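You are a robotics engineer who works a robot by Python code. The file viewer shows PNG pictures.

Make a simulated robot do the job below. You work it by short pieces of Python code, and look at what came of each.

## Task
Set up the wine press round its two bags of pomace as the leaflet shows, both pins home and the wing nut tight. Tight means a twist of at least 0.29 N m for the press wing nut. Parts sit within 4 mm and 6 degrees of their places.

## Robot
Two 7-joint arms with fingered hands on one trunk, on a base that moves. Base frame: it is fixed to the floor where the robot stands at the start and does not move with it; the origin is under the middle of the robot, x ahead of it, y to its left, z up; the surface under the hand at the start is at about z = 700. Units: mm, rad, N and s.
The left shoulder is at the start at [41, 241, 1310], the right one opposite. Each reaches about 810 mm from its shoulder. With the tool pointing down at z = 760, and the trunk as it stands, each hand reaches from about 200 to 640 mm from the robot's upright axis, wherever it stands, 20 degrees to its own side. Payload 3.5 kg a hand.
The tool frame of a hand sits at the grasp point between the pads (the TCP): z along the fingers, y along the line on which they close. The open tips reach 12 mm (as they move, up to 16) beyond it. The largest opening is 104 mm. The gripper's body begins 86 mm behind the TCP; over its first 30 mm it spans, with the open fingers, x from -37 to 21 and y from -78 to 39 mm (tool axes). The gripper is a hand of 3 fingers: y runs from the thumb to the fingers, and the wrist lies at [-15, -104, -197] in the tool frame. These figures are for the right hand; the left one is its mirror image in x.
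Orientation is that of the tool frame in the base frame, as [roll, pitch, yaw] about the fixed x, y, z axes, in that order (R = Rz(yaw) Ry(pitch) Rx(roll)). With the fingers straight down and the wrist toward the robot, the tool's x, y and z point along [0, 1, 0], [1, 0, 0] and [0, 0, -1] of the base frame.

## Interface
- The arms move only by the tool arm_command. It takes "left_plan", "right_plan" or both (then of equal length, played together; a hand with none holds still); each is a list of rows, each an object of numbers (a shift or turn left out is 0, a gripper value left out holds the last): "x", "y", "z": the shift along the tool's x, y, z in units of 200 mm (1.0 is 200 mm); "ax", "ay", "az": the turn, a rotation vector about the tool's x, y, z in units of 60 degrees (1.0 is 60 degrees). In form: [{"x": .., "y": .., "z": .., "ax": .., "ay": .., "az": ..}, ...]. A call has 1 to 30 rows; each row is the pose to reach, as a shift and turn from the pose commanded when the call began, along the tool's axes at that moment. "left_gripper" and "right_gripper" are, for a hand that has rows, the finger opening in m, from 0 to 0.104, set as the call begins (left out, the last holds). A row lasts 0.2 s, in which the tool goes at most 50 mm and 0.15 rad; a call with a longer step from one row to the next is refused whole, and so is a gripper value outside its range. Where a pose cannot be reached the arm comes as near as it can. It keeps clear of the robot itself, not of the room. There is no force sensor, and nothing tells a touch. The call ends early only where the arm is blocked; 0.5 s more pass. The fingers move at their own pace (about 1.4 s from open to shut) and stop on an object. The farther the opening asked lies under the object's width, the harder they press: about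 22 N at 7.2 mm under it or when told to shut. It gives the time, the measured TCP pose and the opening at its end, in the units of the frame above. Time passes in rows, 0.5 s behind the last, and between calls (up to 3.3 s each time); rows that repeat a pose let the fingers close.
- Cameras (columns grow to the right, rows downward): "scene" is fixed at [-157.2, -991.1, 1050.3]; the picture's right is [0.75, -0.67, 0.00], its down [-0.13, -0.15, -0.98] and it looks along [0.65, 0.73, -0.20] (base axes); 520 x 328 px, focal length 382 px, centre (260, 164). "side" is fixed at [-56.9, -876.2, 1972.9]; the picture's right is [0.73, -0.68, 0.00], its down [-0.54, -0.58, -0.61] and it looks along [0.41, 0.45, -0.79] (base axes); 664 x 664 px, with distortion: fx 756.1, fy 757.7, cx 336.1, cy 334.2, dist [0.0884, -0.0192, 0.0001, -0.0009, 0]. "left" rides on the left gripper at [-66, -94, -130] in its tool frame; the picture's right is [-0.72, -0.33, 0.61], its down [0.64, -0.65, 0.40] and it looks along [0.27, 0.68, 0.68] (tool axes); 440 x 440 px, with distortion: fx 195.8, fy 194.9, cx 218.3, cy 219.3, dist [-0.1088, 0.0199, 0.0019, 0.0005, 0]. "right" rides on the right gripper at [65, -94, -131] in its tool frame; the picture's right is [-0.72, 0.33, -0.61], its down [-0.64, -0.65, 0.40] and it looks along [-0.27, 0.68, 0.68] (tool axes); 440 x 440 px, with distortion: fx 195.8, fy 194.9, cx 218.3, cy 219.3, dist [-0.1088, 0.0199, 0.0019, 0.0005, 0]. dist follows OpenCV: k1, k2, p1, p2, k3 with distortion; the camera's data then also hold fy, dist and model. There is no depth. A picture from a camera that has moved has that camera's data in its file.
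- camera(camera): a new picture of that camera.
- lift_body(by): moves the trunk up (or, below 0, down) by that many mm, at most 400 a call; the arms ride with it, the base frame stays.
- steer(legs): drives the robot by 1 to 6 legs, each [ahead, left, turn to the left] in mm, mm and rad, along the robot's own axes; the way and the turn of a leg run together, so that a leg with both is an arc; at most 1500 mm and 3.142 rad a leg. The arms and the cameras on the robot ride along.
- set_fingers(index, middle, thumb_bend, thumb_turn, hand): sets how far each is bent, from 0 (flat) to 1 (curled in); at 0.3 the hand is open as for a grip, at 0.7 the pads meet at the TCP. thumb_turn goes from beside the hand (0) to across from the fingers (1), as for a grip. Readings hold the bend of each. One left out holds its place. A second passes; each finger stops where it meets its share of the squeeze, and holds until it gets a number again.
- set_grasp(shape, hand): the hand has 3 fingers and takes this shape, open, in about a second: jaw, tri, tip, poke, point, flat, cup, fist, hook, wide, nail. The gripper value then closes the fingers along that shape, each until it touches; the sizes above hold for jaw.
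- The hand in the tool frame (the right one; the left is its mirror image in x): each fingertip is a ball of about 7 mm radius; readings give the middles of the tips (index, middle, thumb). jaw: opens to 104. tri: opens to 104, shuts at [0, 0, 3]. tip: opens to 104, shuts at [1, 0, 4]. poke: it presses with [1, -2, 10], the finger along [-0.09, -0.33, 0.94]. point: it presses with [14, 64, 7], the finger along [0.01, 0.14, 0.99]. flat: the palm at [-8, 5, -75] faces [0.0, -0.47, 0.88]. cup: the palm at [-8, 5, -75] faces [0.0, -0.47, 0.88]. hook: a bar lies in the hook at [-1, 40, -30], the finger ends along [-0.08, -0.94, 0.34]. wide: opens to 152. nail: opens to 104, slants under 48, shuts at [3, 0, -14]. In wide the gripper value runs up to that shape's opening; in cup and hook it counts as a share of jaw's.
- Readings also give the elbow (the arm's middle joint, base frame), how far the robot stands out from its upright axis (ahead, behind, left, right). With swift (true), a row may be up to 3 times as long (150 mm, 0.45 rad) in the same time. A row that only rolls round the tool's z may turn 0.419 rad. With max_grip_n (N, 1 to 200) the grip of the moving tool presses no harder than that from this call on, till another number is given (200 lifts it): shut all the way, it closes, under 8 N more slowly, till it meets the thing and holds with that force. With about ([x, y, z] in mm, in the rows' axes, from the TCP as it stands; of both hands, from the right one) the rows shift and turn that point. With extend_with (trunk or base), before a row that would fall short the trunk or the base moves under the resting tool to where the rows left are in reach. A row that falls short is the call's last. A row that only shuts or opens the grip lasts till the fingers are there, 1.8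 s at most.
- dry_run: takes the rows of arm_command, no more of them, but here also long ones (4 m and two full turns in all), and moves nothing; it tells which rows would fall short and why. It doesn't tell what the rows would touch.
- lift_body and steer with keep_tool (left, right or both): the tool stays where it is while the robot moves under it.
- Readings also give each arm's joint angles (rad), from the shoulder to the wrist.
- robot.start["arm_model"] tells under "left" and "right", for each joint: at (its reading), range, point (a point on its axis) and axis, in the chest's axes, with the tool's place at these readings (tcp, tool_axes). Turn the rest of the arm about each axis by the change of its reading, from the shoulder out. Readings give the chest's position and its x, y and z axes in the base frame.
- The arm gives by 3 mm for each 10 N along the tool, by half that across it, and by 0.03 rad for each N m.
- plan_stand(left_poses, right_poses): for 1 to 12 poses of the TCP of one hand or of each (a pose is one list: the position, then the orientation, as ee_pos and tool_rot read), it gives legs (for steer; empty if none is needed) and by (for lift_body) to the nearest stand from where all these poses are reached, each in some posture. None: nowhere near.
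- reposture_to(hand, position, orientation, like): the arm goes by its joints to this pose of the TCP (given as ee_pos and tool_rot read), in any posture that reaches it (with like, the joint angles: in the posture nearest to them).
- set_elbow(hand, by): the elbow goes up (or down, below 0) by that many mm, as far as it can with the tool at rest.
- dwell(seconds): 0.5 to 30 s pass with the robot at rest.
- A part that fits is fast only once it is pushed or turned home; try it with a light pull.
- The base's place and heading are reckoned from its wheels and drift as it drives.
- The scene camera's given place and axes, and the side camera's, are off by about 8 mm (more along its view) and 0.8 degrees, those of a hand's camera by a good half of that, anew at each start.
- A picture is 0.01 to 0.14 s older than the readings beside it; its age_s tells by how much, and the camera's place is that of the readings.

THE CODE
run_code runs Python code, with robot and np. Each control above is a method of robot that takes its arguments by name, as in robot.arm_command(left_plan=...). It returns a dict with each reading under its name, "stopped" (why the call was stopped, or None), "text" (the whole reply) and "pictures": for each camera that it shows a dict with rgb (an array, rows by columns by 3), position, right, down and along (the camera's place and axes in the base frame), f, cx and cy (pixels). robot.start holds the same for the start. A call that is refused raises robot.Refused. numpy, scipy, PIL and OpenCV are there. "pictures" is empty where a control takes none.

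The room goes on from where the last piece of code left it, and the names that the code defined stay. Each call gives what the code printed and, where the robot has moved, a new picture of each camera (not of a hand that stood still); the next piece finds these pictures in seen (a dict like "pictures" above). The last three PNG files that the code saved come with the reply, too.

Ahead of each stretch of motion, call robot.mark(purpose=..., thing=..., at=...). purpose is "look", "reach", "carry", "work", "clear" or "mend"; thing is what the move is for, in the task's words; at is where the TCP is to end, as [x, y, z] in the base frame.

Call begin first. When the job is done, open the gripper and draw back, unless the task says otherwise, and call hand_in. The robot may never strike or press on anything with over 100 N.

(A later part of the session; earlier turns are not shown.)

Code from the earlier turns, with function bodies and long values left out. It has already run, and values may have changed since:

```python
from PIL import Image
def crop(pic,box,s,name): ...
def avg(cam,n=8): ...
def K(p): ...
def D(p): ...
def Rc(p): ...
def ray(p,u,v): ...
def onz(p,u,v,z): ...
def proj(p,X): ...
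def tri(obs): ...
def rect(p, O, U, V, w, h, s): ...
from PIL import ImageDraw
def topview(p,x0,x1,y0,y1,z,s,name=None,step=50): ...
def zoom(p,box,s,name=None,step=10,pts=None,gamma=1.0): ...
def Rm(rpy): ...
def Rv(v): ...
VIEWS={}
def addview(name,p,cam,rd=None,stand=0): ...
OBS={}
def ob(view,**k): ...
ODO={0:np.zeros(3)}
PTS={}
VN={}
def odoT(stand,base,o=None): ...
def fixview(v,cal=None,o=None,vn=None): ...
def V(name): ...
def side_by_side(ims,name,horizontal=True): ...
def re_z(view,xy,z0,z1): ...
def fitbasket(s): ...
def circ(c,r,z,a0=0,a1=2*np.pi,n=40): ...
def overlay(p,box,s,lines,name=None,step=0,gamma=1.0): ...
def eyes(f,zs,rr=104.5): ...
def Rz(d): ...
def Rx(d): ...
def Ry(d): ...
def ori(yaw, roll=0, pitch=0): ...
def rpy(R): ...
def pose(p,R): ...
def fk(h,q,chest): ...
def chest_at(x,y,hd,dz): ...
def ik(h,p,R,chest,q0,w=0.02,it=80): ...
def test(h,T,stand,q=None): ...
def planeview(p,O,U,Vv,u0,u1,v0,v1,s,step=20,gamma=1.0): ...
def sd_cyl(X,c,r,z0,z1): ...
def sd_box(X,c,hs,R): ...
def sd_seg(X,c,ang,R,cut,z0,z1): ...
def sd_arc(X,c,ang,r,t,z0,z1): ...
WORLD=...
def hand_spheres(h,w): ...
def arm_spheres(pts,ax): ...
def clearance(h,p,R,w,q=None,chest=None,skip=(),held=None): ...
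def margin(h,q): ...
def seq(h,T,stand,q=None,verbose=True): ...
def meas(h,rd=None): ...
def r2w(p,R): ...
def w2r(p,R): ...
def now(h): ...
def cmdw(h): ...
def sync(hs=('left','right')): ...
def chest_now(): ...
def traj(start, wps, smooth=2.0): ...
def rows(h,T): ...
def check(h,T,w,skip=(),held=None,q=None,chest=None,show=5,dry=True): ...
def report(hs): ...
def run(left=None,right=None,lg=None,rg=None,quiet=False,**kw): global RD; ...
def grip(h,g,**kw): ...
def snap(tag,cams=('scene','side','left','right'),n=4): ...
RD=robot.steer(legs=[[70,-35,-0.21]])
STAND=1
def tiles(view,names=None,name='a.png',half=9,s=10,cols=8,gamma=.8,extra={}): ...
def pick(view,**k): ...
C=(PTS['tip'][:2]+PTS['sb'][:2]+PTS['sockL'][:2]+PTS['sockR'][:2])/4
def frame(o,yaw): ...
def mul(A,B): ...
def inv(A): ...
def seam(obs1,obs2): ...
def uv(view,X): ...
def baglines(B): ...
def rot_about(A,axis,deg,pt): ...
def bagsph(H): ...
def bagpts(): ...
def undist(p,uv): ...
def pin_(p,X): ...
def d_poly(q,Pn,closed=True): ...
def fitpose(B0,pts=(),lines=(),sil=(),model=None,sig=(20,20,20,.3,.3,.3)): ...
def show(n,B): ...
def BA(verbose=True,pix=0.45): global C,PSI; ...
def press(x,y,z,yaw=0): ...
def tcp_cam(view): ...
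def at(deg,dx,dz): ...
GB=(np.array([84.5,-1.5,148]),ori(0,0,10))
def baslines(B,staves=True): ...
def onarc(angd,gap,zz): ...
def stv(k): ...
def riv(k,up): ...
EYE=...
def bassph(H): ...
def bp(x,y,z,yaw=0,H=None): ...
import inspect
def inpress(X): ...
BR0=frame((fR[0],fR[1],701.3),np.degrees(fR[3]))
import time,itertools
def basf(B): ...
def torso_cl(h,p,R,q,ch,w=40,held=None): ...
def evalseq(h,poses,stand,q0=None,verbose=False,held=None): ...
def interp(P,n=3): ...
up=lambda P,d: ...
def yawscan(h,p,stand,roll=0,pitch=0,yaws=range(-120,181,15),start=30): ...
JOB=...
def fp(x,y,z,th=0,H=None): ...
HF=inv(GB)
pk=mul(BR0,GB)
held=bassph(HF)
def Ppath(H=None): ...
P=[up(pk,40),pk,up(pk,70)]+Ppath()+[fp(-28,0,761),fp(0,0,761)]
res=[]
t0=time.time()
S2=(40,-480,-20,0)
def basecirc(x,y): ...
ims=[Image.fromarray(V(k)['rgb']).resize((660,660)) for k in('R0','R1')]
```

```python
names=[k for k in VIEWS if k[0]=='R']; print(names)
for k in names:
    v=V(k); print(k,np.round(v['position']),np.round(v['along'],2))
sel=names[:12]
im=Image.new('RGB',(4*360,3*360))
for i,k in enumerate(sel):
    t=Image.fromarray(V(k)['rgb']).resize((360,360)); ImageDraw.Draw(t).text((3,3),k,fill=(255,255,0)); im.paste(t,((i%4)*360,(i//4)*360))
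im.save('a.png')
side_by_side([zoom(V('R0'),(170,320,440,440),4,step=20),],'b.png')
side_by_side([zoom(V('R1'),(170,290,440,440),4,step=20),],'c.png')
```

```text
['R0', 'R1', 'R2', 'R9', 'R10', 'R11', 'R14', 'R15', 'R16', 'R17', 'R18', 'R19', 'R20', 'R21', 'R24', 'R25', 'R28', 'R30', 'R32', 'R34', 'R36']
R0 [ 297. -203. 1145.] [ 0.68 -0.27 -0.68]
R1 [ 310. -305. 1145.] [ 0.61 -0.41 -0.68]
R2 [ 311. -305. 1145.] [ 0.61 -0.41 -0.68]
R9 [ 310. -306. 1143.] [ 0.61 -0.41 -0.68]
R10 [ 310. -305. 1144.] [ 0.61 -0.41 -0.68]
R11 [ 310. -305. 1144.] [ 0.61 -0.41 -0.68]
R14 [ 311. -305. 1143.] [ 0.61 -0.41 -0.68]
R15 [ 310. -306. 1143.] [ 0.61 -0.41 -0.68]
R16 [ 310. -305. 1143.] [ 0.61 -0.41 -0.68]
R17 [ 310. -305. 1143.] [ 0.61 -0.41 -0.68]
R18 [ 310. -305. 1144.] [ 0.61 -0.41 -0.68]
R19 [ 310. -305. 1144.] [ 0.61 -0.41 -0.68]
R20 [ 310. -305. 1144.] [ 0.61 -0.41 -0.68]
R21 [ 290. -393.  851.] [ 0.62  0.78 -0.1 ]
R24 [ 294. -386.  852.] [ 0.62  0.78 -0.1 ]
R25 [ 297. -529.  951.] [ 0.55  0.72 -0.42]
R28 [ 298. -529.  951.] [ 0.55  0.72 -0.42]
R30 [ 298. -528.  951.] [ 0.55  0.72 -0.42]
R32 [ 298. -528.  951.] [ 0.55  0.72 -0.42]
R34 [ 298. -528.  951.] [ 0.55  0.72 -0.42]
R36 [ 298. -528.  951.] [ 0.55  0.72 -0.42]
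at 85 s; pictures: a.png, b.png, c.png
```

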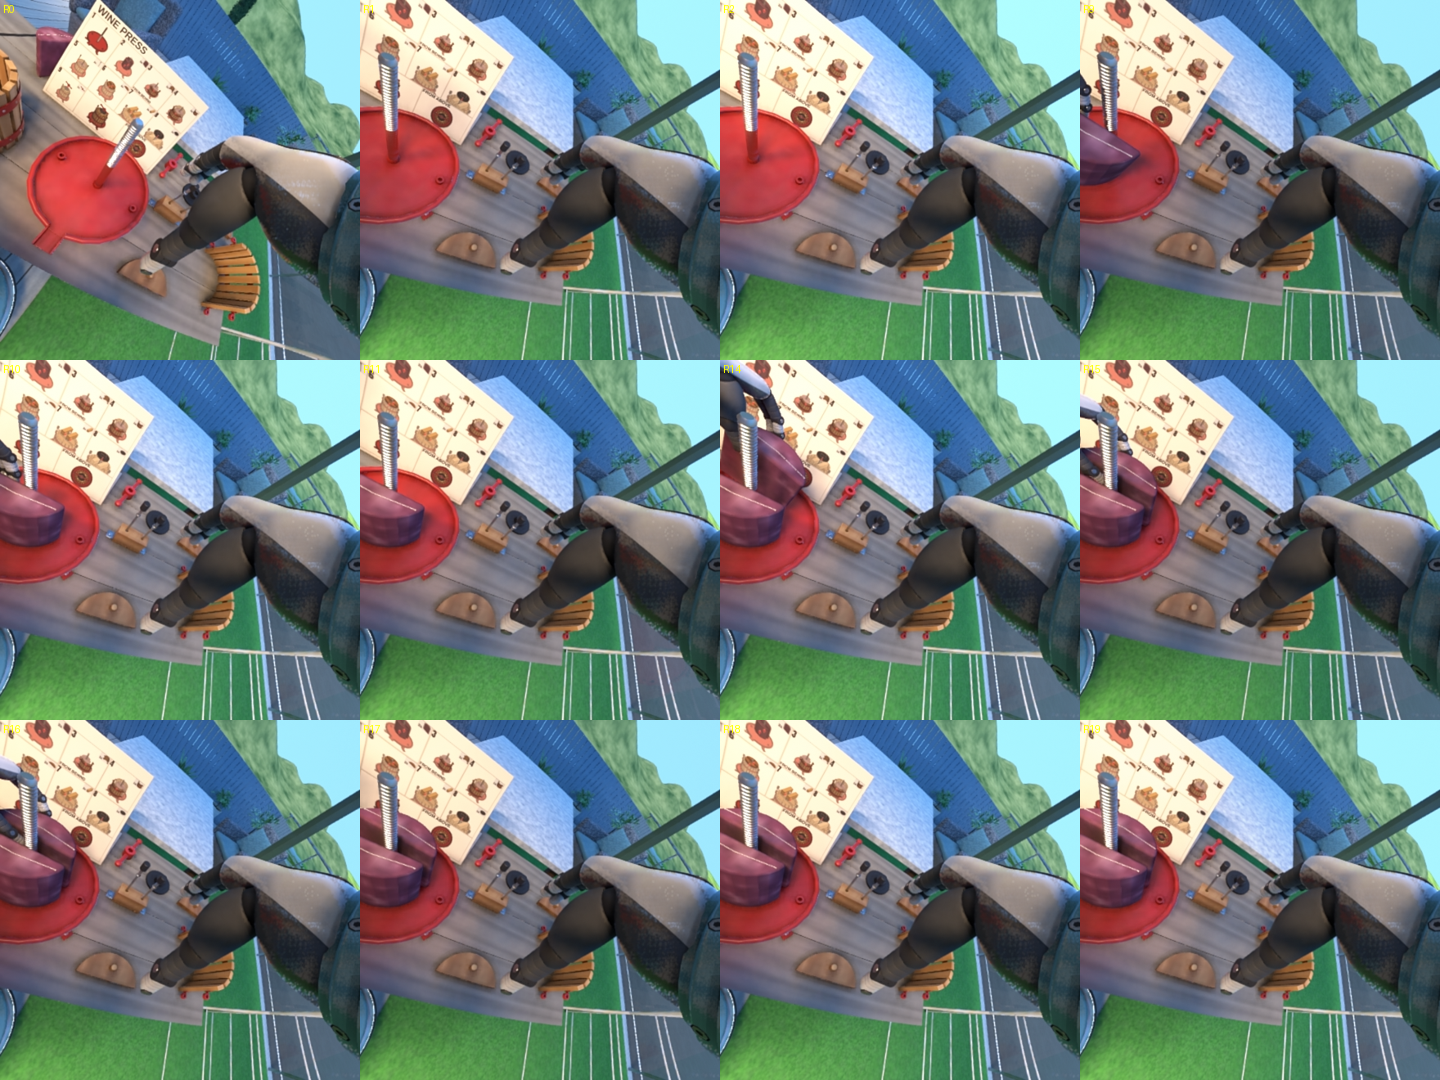

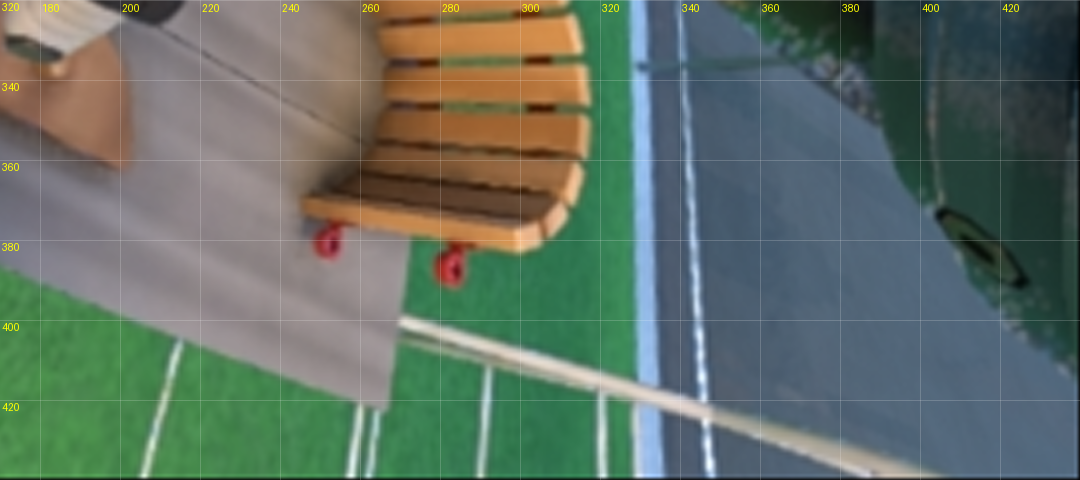

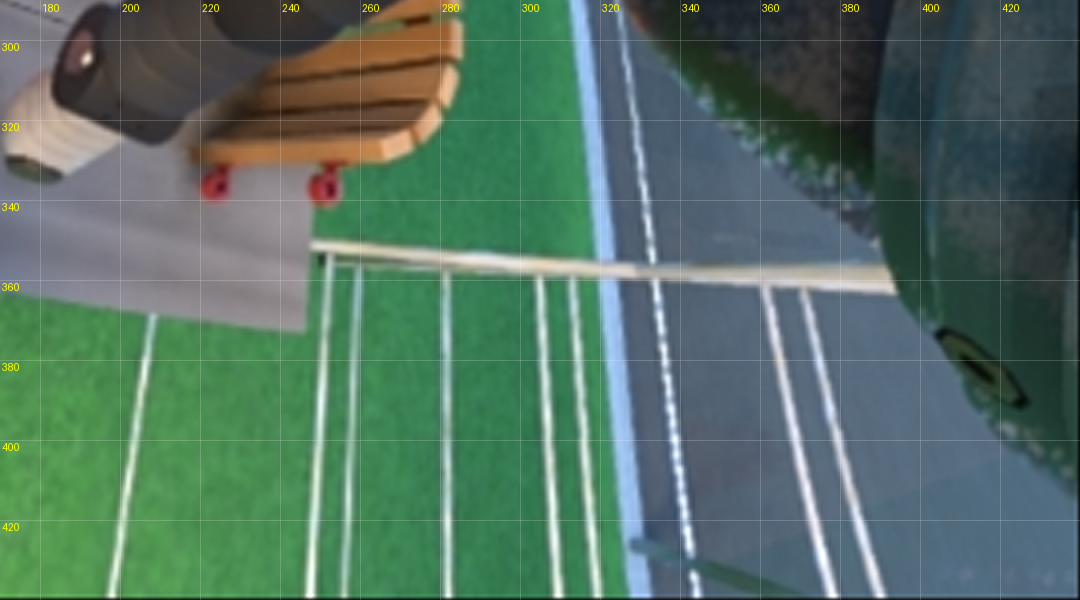

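```python
a,b=V('R0'),V('R1')
print(tri([(a,320.5,417),(b,305,358.5)]), tri([(a,292.5,411.5),(b,281.5,357.5)]), tri([(a,386,437),(b,361,360.5)]))
print('foot',onz(b,250,355,0))
for uv in[(208,369),(252,354),(305,358.5),(361,360.5),(197,438),(247,438),(310,438),(378,438),(392,360)]:
    o,d=ray(b,*uv); print(uv,d.round(3),[ (o+d*(y-o[1])/d[1]).round(0).tolist() for y in(-1000,-1200,-1400)])
s=V('Sd36')
for n,uv in dict(deckedge1=(222,650),deckedge2=(308,553),foot1=(525,578),foot2=(562,572),inner=(235,600)).items(): print(n,onz(s,*uv,0).round(0))
side_by_side([zoom(s,(130,480,400,664),4,step=20,gamma=.6)],'a.png')
side_by_side([zoom(V('R0'),(0,260,130,440),5,step=20,gamma=.7),zoom(V('R36'),(0,60,130,260),4.5,step=20,gamma=.7)],'b.png')
```

```text
(array([  383.268, -1192.436,   604.817]), [1.3, 1.3]) (array([  388.082, -1316.524,   391.181]), [1.6, 1.6]) (array([  402.525, -1397.849,   755.059]), [1.8, 1.8])
foot [  401.758 -1480.209     0.   ]
(208, 369) [-0.025 -0.588 -0.808] [[281.0, -1000.0, 189.0], [273.0, -1200.0, -86.0], [265.0, -1400.0, -361.0]]
(252, 354) [ 0.061 -0.721 -0.691] [[369.0, -1000.0, 479.0], [386.0, -1200.0, 287.0], [402.0, -1400.0, 95.0]]
(305, 358.5) [ 0.069 -0.852 -0.518] [[366.0, -1000.0, 722.0], [383.0, -1200.0, 600.0], [399.0, -1400.0, 479.0]]
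(361, 360.5) [ 0.078 -0.939 -0.334] [[368.0, -1000.0, 897.0], [384.0, -1200.0, 826.0], [401.0, -1400.0, 755.0]]
(197, 438) [-0.244 -0.572 -0.783] [[14.0, -1000.0, 192.0], [-71.0, -1200.0, -82.0], [-156.0, -1400.0, -356.0]]
(247, 438) [-0.214 -0.709 -0.672] [[100.0, -1000.0, 485.0], [40.0, -1200.0, 295.0], [-21.0, -1400.0, 105.0]]
(310, 438) [-0.174 -0.843 -0.508] [[167.0, -1000.0, 726.0], [125.0, -1200.0, 606.0], [84.0, -1400.0, 485.0]]
(378, 438) [-0.129 -0.935 -0.33 ] [[215.0, -1000.0, 899.0], [187.0, -1200.0, 829.0], [159.0, -1400.0, 758.0]]
(392, 360) [ 0.085 -0.967 -0.239] [[372.0, -1000.0, 973.0], [389.0, -1200.0, 923.0], [407.0, -1400.0, 874.0]]
deckedge1 [ 132. -305.    0.]
deckedge2 [ 446. -269.    0.]
foot1 [ 819. -704.    0.]
foot2 [ 904. -759.    0.]
inner [ 229. -233.    0.]
at 85 s; pictures: a.png, b.png
```

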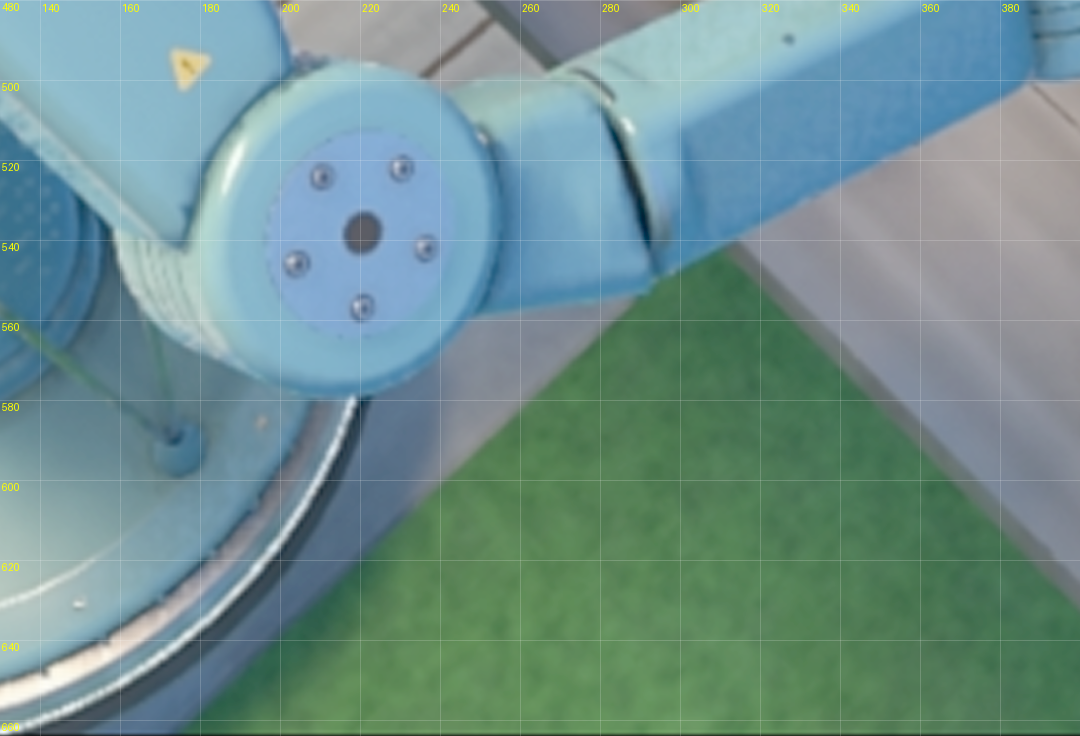

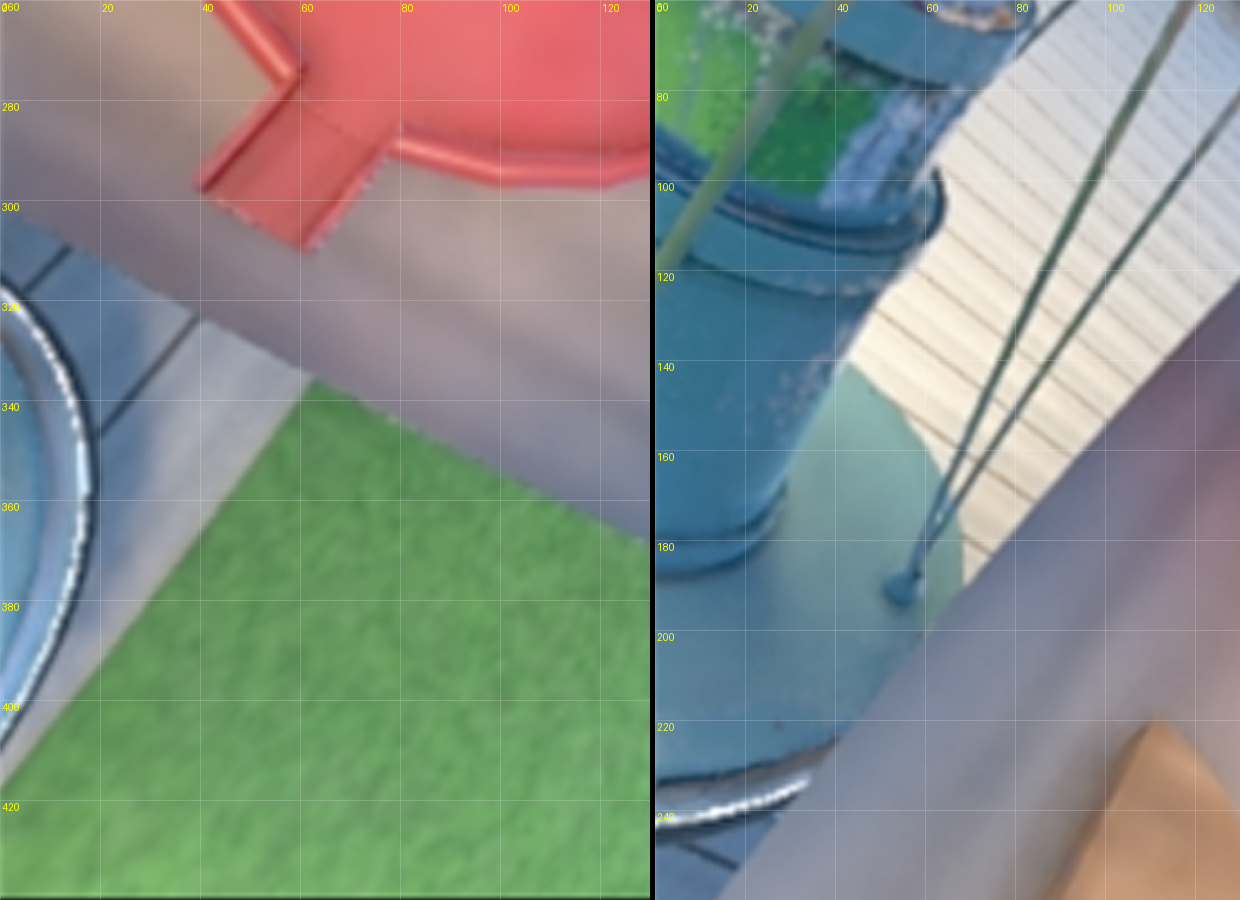

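```python
import linecache
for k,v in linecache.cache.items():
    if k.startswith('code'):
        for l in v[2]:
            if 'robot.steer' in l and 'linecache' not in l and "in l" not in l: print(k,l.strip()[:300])
def base_w():
    x,y,hd=RD['robot x, y, heading']; p,R=r2w(np.array([x,y,0.]),Rz(np.degrees(hd))); return p,R
def legto(x,y,hd):
    p,R=base_w(); d=R.T@(np.array([x,y,0.])-p); th=np.radians(hd)-np.arctan2(R[1,0],R[0,0])
    Vm=np.array([[np.sin(th),-(1-np.cos(th))],[1-np.cos(th),np.sin(th)]])/th if abs(th)>1e-4 else np.eye(2)
    a=np.linalg.solve(Vm,d[:2]); return [float(a[0]),float(a[1]),float(th)]
def as_now(P,stand):
    # world pose at a future stand -> the same arm pose at the present stand
    b=base_w(); z=chest_now()[0][2]-1311.5
    return mul(mul((b[0]+[0,0,z],b[1]),inv(frame((stand[0],stand[1],stand[3]),stand[2]))),(np.array(P[0],float),P[1]))
print(legto(*S2[:3]))
L0=cmdw('left'); Lt=as_now(pk,S2); print(Lt[0])
TL=traj(L0,[(L0[0]+[0,0,28],L0[1],14),(L0[0]+[0,-8,60],Lt[1],30,.14)],smooth=1.5)
Rt=as_now(((330,-852,985),ori(25,0,-10)),S2); print(Rt[0])
TR_=traj(cmdw('right'),[(Rt[0],Rt[1],30,.12)])
check('left',TL,32); check('right',TR_,104)
ch=chest_at(*S2); q,e,pts=ik('right',(330,-852,985),ori(25,0,-10),ch,RD['right_joint angles']); print(q.round(2),pts[[1,3,5]].round(0))
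d=robot.dry_run(left_plan=rows('left',[as_now(x,S2) for x in P])); print(d['text'][:600])
```

```text
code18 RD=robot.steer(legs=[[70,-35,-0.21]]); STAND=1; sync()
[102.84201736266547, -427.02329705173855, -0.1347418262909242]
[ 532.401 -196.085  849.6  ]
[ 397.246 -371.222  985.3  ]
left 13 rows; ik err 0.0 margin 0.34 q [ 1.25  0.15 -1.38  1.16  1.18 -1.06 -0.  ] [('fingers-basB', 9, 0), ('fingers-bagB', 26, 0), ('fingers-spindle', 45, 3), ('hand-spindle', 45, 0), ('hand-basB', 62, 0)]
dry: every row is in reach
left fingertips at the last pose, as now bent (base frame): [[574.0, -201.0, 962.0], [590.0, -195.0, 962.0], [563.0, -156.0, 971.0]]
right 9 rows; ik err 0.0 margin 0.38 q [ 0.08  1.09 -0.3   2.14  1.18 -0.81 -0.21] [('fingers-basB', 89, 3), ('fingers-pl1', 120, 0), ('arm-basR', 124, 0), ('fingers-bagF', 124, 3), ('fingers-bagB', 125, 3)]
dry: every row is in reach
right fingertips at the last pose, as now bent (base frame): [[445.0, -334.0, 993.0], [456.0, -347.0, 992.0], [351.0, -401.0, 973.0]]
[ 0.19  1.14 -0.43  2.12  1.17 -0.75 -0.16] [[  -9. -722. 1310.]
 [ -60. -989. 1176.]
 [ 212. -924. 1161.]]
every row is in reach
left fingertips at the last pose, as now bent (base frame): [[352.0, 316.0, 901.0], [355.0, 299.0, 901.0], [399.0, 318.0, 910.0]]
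at 85 s; pictures: scene, side
```

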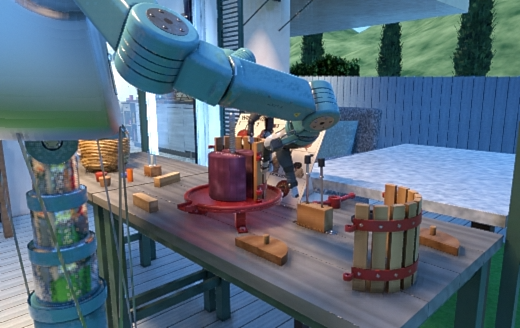

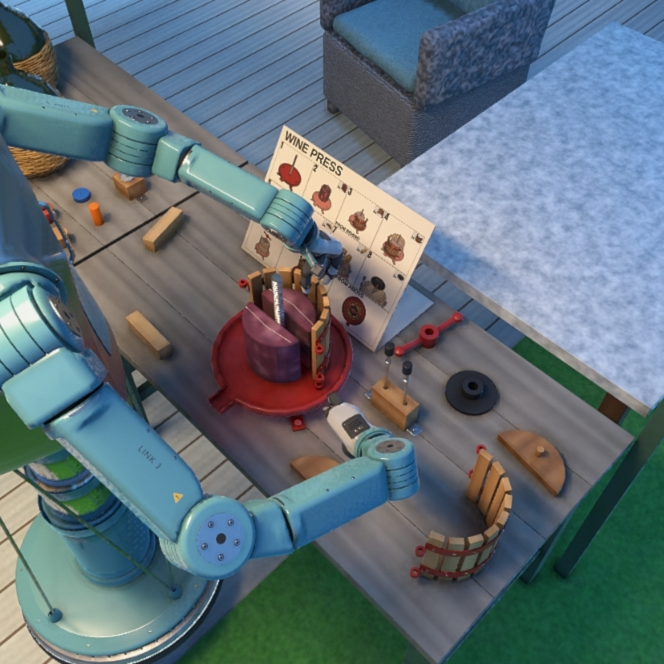

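```python
Rt=as_now(((360,-850,985),ori(38,0,-10)),S2)
TR_=traj(cmdw('right'),[(Rt[0],Rt[1],22,.1)])
check('right',TR_,104,dry=False)
robot.mark(purpose='clear',thing='back basket half',at=TL[-1][0].round(0).tolist())
run(left=TL,right=TR_)
if not RD['stopped']:
    snap('37',('left','right','side'))
    robot.mark(purpose='reach',thing='front basket half',at=[527,-685,970])
    RD=robot.steer(legs=[legto(*S2[:3])]); STAND+=1; sync(); print(RD['text'][:1500])
    snap('38')
```

```text
right 9 rows; ik err 0.0 margin 0.58 q [ 0.33  0.98 -0.42  1.93  1.42 -0.97 -0.59] [('fingers-basB', 79, 4), ('fingers-bagF', 116, 4), ('fingers-bagB', 117, 4), ('fingers-pl1', 120, 0), ('arm-basR', 124, 0)]
left at [ 571.2 -178.1  969.8] off cmd [ 0.3  0.5 -0.2] rot deg [-0.08 -0.27 -0.03] grip 30.6 q [ 1.28  0.16 -1.43  1.17  1.21 -1.03  0.01] elbow [438.1, 141.6, 1208.5]
right at [ 427.4 -364.3  986. ] off cmd [0.6 0.9 0.7] rot deg [-0.04  0.04 -0.01] grip 103.9 q [ 0.36  1.   -0.47  1.94  1.44 -0.93 -0.57] elbow [73.5, -542.7, 1152.1]
t 88.0 chest [85.5, -47.1, 1311.7] [60.6, -42.2, -0.212]
time: 91.0
left_ee_pos: [522.7, -674.4, 968.5]
left_tool_rot: [-2.968, -0.003, 0.23]
left_grip_width: 30.6
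left_shape: jaw
left_bend: [0.58, 0.58, 0.59, 1.0]
left_fingertips: [[-5.8, 23.0, 4.2], [11.2, 22.4, 4.5], [0.2, -24.1, 3.2]]
left_joint angles: [1.278, 0.159, -1.431, 1.169, 1.21, -1.037, 0.012]
left_elbow: [433.1, -339.1, 1209.2]
right_ee_pos: [353.5, -838.9, 986.0]
right_tool_rot: [2.965, -0.001, 2.23]
right_grip_width: 103.9
right_shape: jaw
right_bend: [0.3, 0.3, 0.3, 0.97]
right_fingertips: [[5.9, 58.1, 3.4], [-10.6, 60.2, 3.9], [0.4, -58.9, 2.0]]
right_joint angles: [0.354, 1.004, -0.468, 1.937, 1.436, -0.934, -0.576]
right_elbow: [-23.8, -965.8, 1154.5]
trunk travel left (down, up): [-405.0, 349.0]
robot x, y, heading: [34.4, -469.2, -0.353]
stands out: [578.0, 240.0, 328.0, 565.0]
chest position: [57.8, -476.8, 1311.3]
chest axes: [[0.936, -0.3471, -0.0589], [0.3477, 0.9376, 0.0002], [0.0551, -0.0207, 0.9983]]
at 91 s; pictures: scene, right, left, side
```

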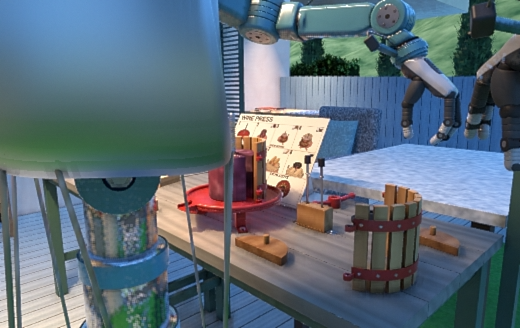

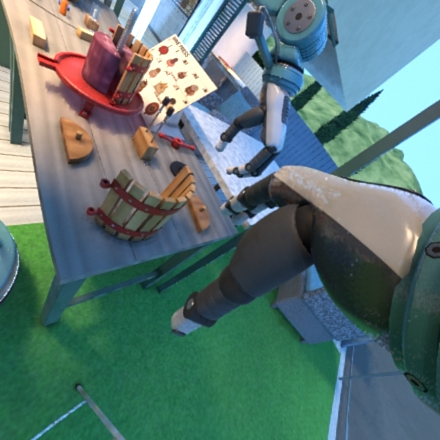

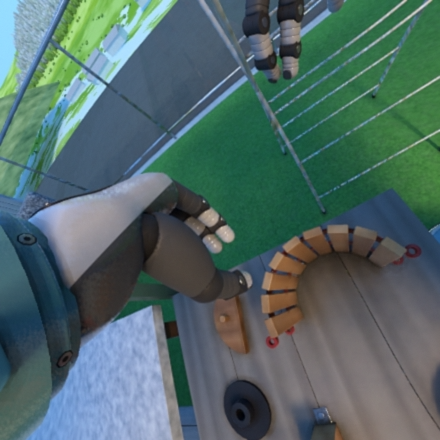

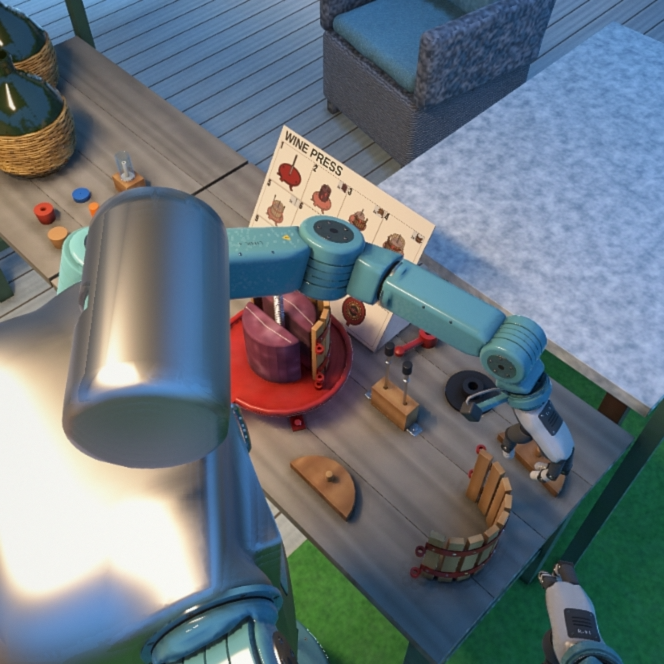

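```python
PTS_extra={'disc':np.array([727,-460,726.]),'eRfu':BR0[1]@EYE['lu']+BR0[0],'tnr':np.array([299,-752,701.3])}
for k in range(9): PTS_extra['fs%d'%k]=BR0[1]@stv(k)+BR0[0]
tiles('L38',['k2','p2R','tfr','eRnu','eRnl','hnr','hnrb','hfr','ph2','disc','eRfu','tnr']+['fs%d'%k for k in range(9)],'a.png',half=11,s=8,cols=7,extra=PTS_extra)
tiles('R38',['tip','sockR','BR','hub','ballF','ballN','fa','p1L','p1R','TR','TL','k1','bolt','h1','h2','hnr','hnl','hfr','k2','p2R','tfr','eRnu','eRnl','b1nr','b1fr','blue','tnr','i8'],'b.png',half=11,s=8,cols=7,extra=PTS_extra)
side_by_side([Image.fromarray(V(k)['rgb']).resize((880,880),Image.LANCZOS) for k in('L37','R37')],'c.png')
```

```text
at 91 s; pictures: a.png, b.png, c.png
```

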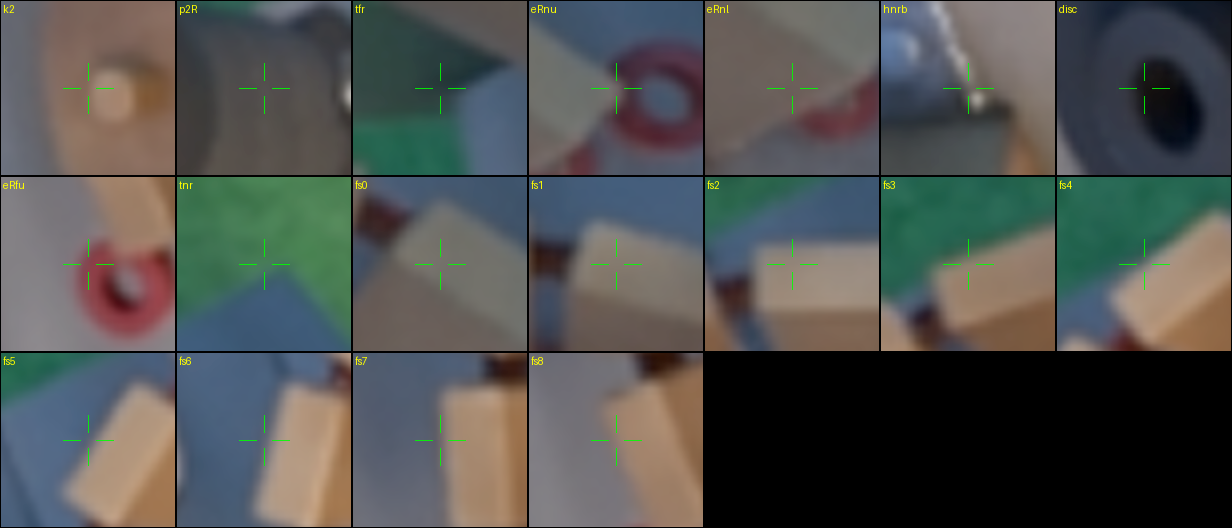

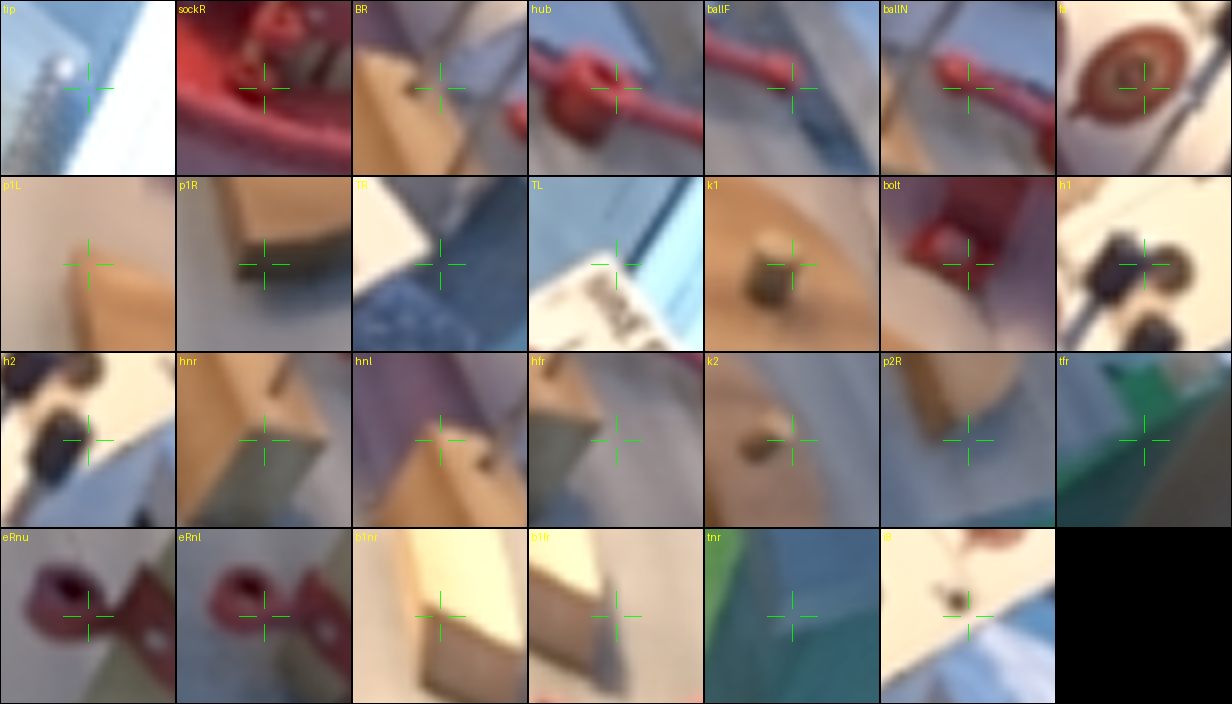

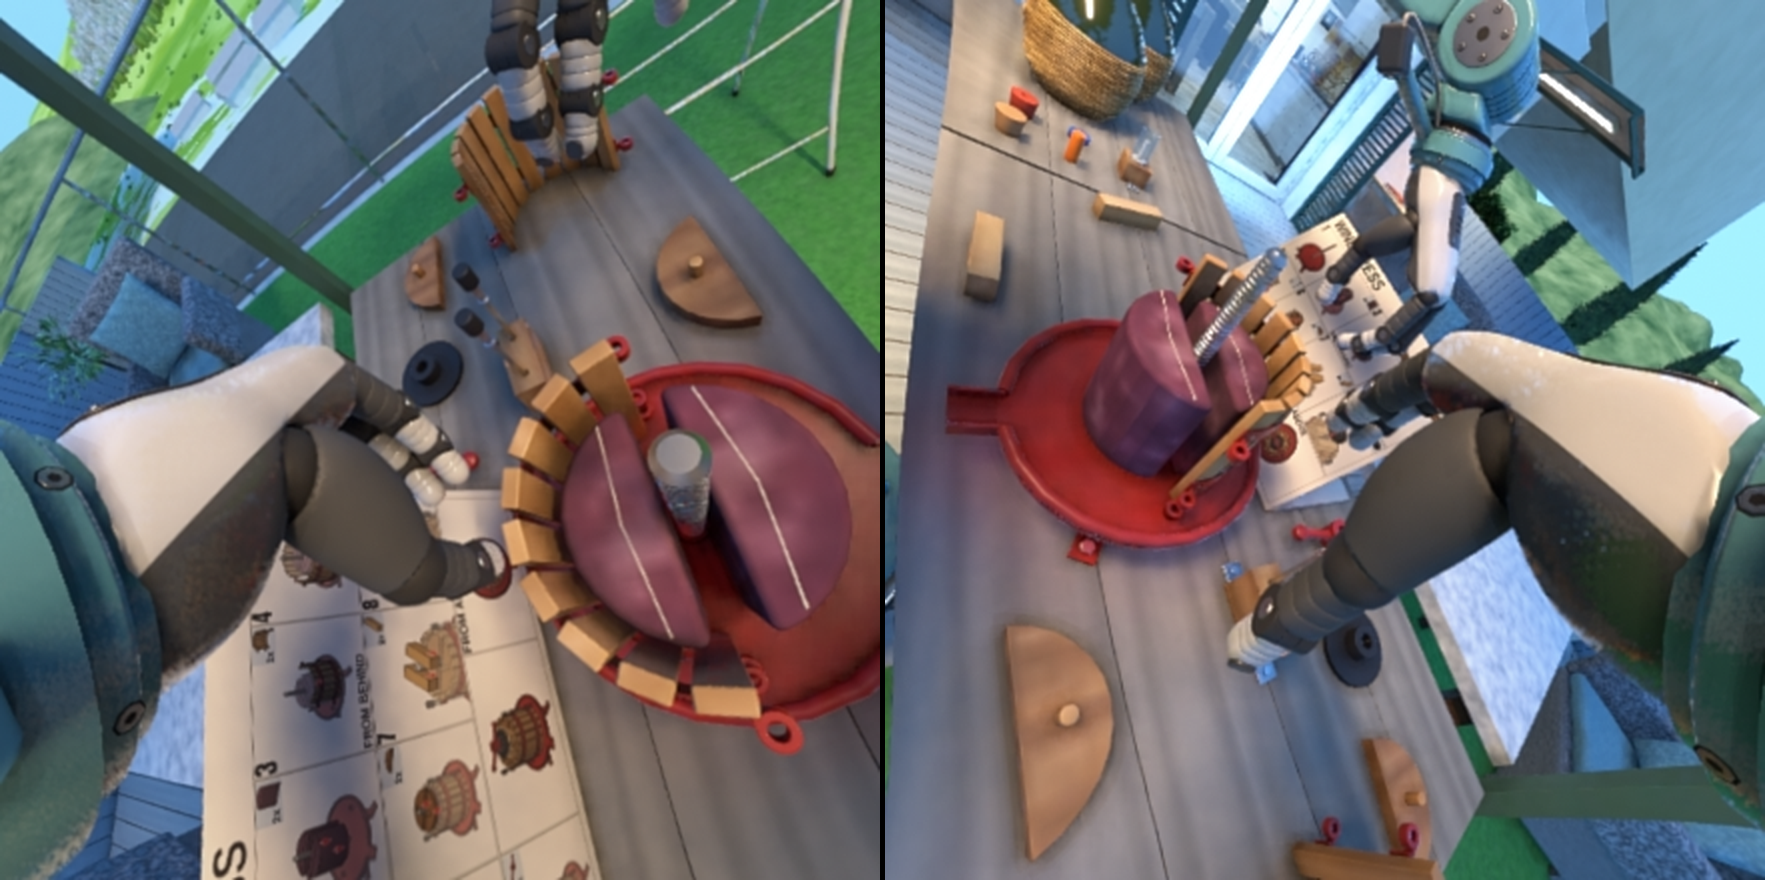

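```python
pick('L38',k2=(112,96),eRnu=(663,94),hnrb=(1012,117),disc=(1165,105),eRfu=(124,286),tnr=(277,266))
pick('R38',hub=(603,72),ballF=(779,70),ballN=(951,72),fa=(1129,75),p1L=(79,248),p1R=(243,250),TR=(435,246),k1=(777,243),bolt=(949,245),h1=(1124,240),h2=(69,415),hnr=(257,428),hnl=(432,425),hfr=(600,426),k2=(779,423),eRnu=(70,587),eRnl=(247,586),b1nr=(423,601),i8=(957,601))
tiles('L37',['tip','k2','p2R','tfr','eRnu','eRnl','disc','eRfu','tnr','k1','p1L','p1R','h1','h2','sockL','sockR','ballN','ph2','BL'],'a.png',half=11,s=8,cols=7,extra=PTS_extra)
tiles('R37',['tip','sockR','BR','ballN','fa','p1L','p1R','TL','k1','bolt','k2','disc','eRfu','b1nr','b1fr','b1nl','b1fl','red','cork'],'b.png',half=11,s=8,cols=7,extra=PTS_extra)
tiles('Sd36',['disc','eRfu','k2','eRnu','eRnl','tfr'],'c.png',half=11,s=8,cols=7,extra=PTS_extra)
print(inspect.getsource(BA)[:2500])
```

```text
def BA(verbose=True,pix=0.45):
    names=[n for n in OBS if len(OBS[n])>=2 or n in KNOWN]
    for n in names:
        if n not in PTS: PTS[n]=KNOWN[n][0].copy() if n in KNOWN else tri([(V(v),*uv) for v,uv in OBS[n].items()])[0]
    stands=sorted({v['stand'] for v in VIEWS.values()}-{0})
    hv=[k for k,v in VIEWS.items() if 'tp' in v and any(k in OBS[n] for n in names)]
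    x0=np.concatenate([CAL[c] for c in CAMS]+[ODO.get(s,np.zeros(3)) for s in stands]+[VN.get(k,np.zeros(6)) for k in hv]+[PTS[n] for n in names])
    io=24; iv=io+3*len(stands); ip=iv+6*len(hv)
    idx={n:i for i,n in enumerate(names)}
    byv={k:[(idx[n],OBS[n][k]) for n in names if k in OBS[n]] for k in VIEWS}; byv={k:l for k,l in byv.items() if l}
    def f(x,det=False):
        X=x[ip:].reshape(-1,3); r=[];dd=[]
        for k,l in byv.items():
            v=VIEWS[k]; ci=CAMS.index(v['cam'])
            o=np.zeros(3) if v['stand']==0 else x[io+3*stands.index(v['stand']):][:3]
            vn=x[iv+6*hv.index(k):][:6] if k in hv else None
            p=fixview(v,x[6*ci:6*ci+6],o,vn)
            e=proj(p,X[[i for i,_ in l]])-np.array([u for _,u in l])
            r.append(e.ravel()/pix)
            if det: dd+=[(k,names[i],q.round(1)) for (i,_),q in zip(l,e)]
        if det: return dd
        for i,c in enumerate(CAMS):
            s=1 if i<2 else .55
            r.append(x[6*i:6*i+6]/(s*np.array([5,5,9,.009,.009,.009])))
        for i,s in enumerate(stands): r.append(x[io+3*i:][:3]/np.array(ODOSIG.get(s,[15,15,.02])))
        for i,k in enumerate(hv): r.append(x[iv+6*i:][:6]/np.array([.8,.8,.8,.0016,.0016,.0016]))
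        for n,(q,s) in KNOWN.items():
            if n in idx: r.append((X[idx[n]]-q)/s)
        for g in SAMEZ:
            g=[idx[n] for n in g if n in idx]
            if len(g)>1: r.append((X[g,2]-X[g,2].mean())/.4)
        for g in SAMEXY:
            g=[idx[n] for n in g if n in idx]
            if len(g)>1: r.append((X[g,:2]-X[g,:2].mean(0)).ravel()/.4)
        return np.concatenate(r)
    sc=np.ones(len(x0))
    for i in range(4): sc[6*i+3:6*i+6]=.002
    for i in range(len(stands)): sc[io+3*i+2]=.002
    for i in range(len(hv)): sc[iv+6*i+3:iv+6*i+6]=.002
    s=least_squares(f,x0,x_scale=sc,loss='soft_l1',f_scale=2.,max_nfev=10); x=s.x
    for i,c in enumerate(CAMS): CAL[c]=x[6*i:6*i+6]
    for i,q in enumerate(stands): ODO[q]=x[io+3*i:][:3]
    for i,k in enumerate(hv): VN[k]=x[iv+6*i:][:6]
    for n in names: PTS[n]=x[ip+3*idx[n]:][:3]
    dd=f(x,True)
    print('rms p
at 91 s; pictures: a.png, b.png, c.png
```

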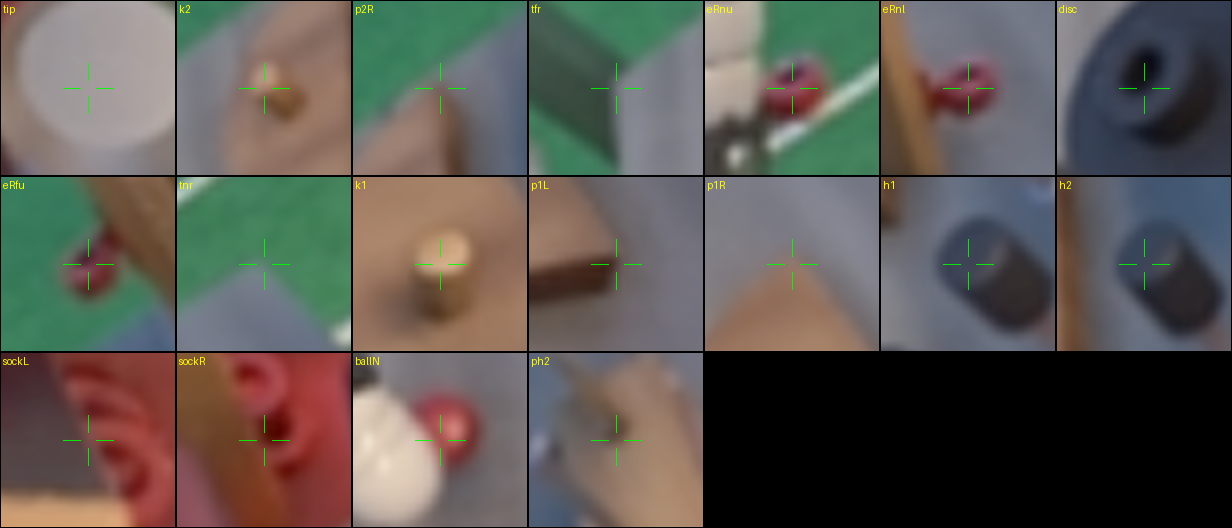

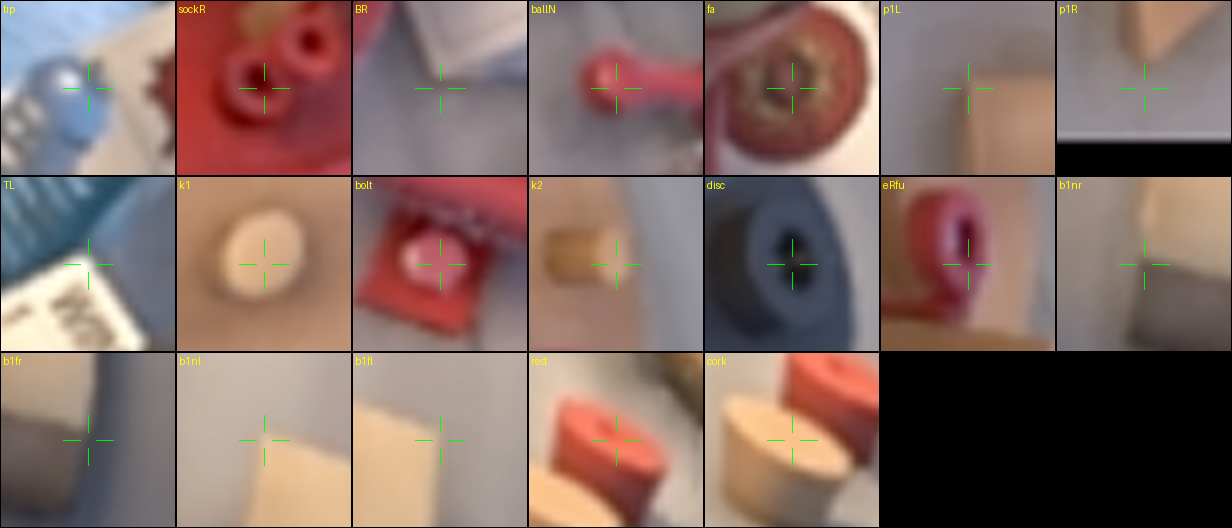

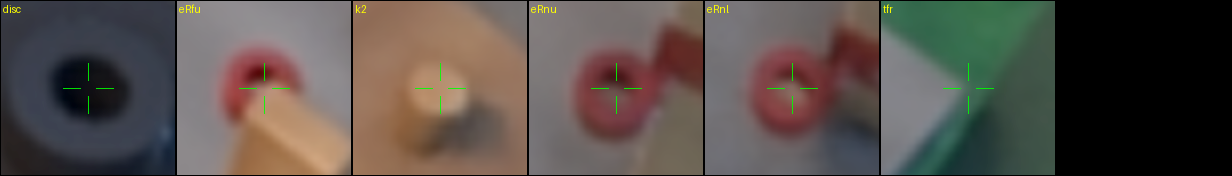

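```python
pick('L37',tip=(99,70),k2=(265,78),p2R=(440,85),tfr=(610,82),eRnu=(794,74),eRnl=(972,76),disc=(1141,70),tnr=(252,260),k1=(443,255),p1L=(619,254),p1R=(792,252),h1=(971,250),h2=(1151,254),sockR=(270,428),ballN=(446,429))
pick('R37',sockR=(261,80),BR=(436,80),ballN=(611,79),fa=(787,80),p1L=(965,76),TL=(85,254),k1=(263,254),bolt=(436,258),k2=(614,257),disc=(793,257),eRfu=(966,236),b1nr=(1138,257),b1fr=(89,431),b1nl=(261,432),b1fl=(439,432))
pick('Sd36',disc=(90,89),eRfu=(262,81))
for k in('disc','eRfu','tnr'): PTS[k]=PTS_extra[k].copy()
BA(True)
print({k:VN[k].round(4) for k in('L37','R37','L38','R38')}); print({k:PTS[k].round(1) for k in('disc','eRfu','tnr','eRnu','eRnl','k1','k2','h1','h2','ph1','ph2','hub')})
```

```text
rms px 0.29 big: [('L1', 'b1fr', [-1.1, 1.7]), ('Sd36', 'eRfu', [0.4, 1.4]), ('R37', 'eRfu', [-3.3, -0.9])]
scene [ 1.5 -2.1 -7.5] [0.32 0.38 0.45]
side [ 1.1 -2.9  4.8] [0.19 0.82 0.  ]
left [-6.3 -1.  -2.2] [-0.37 -0.27  0.23]
right [1.5 3.7 2.4] [-0.07 -0.07  0.05]
odo 1 [-0.784  0.003 -0.002]
odo 2 [ 2.976 -5.023 -0.003]
C [ 483.  -169.3] 1.59 tip z 993.1 sock z 770.3
{'L37': array([ 0.301,  0.254, -0.278,  0.002, -0.   ,  0.001]), 'R37': array([ 0.128, -0.077, -0.87 ,  0.   ,  0.   , -0.001]), 'L38': array([ 0.309,  0.33 ,  0.18 , -0.   , -0.001, -0.   ]), 'R38': array([-0.3  , -0.345,  0.057,  0.001,  0.001,  0.   ])}
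{'disc': array([ 724.1, -462.2,  728.4]), 'eRfu': array([ 572.6, -589.5,  826.7]), 'tnr': array([ 300. , -753.7,  701.6]), 'eRnu': array([ 367.4, -637.7,  825.5]), 'eRnl': array([ 367.4, -637.7,  734.8]), 'k1': array([ 382. , -412.9,  740.3]), 'k2': array([ 701.2, -639.9,  740.3]), 'h1': array([ 582. , -357. ,  887.7]), 'h2': array([ 574.7, -406.9,  887.8]), 'ph1': array([ 578.7, -361.6,  760.1]), 'ph2': array([ 579.6, -411.5,  760.1]), 'hub': array([ 757.2, -313.9,  733.8])}
at 91 s; pictures: none, as the robot has not moved
```

```python
del OBS['eRfu']['R37']
BA(False)
BBOBS=[('L36',EYE['ru'],(421.2,278.3)),('L36',EYE['ll'],(247.0,362.0)),('Sd36',EYE['ru'],(318.8,347.8)),('Sd36',EYE['rl'],(319.1,376.3)),('Sd36',EYE['lu'],(242.1,281.5)),
   ('L36',Rz(-80)@np.array([80,-11,160]),(391.7,301.2)),('L36',Rz(-80)@np.array([90,-11,160]),(407.0,288.0))]
BB=fitpose(press(0,0,760),pts=BBOBS,sig=(20,20,20,.002,.002,.3)); show('back',mul(inv(press(0,0,0)),BB))
ob_=[(v,EYE[e],OBS[n][v]) for n,e in(('eRnu','ru'),('eRnl','rl'),('eRfu','lu')) for v in OBS[n]]
BR0=fitpose(BR0,pts=ob_,sig=(20,20,20,.002,.002,.3)); show('front',BR0)
overlay(V('L38'),(250,210,430,360),7,baslines(BR0),'a.png',step=10)
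overlay(V('L37'),(240,150,440,390),5,baslines(BB)+[circ(C,9,985),circ(C,6.25,993)],'b.png',step=10)
```

```text
rms px 0.25 big: [('R0', 'p1L', [1.3, -0.0]), ('L1', 'b1fr', [-1.1, 1.8])]
C [ 482.9 -169.2] 1.59 tip z 993.2 sock z 770.5
res [ 0.   0.4  0.7 -0.5 -0.1 -0.9 -0.1 -0.2 -0.3  0.   0.3 -0.1 -0.2 -0.2]
back [ -0.1  -0.8 761.4] xyz deg [0.1 0.  0.5]
res [ 0.4  0.3  0.5 -0.5  0.1 -0.4  0.3 -0.3  0.3 -0.3  0.5 -0.1 -0.1 -0.2 -0.2  0.  -0.3 -0.2 -0.3 -0.1  0.2  0.1 -0.5  0.1 -0.4 -0.2 -0.2  0.7 -0.3  0.5  0.3
 -0.  -0.1  0.6]
front [ 468.2 -613.6  700.2] xyz deg [  0.   -0.  -76.6]
at 91 s; pictures: a.png, b.png
```

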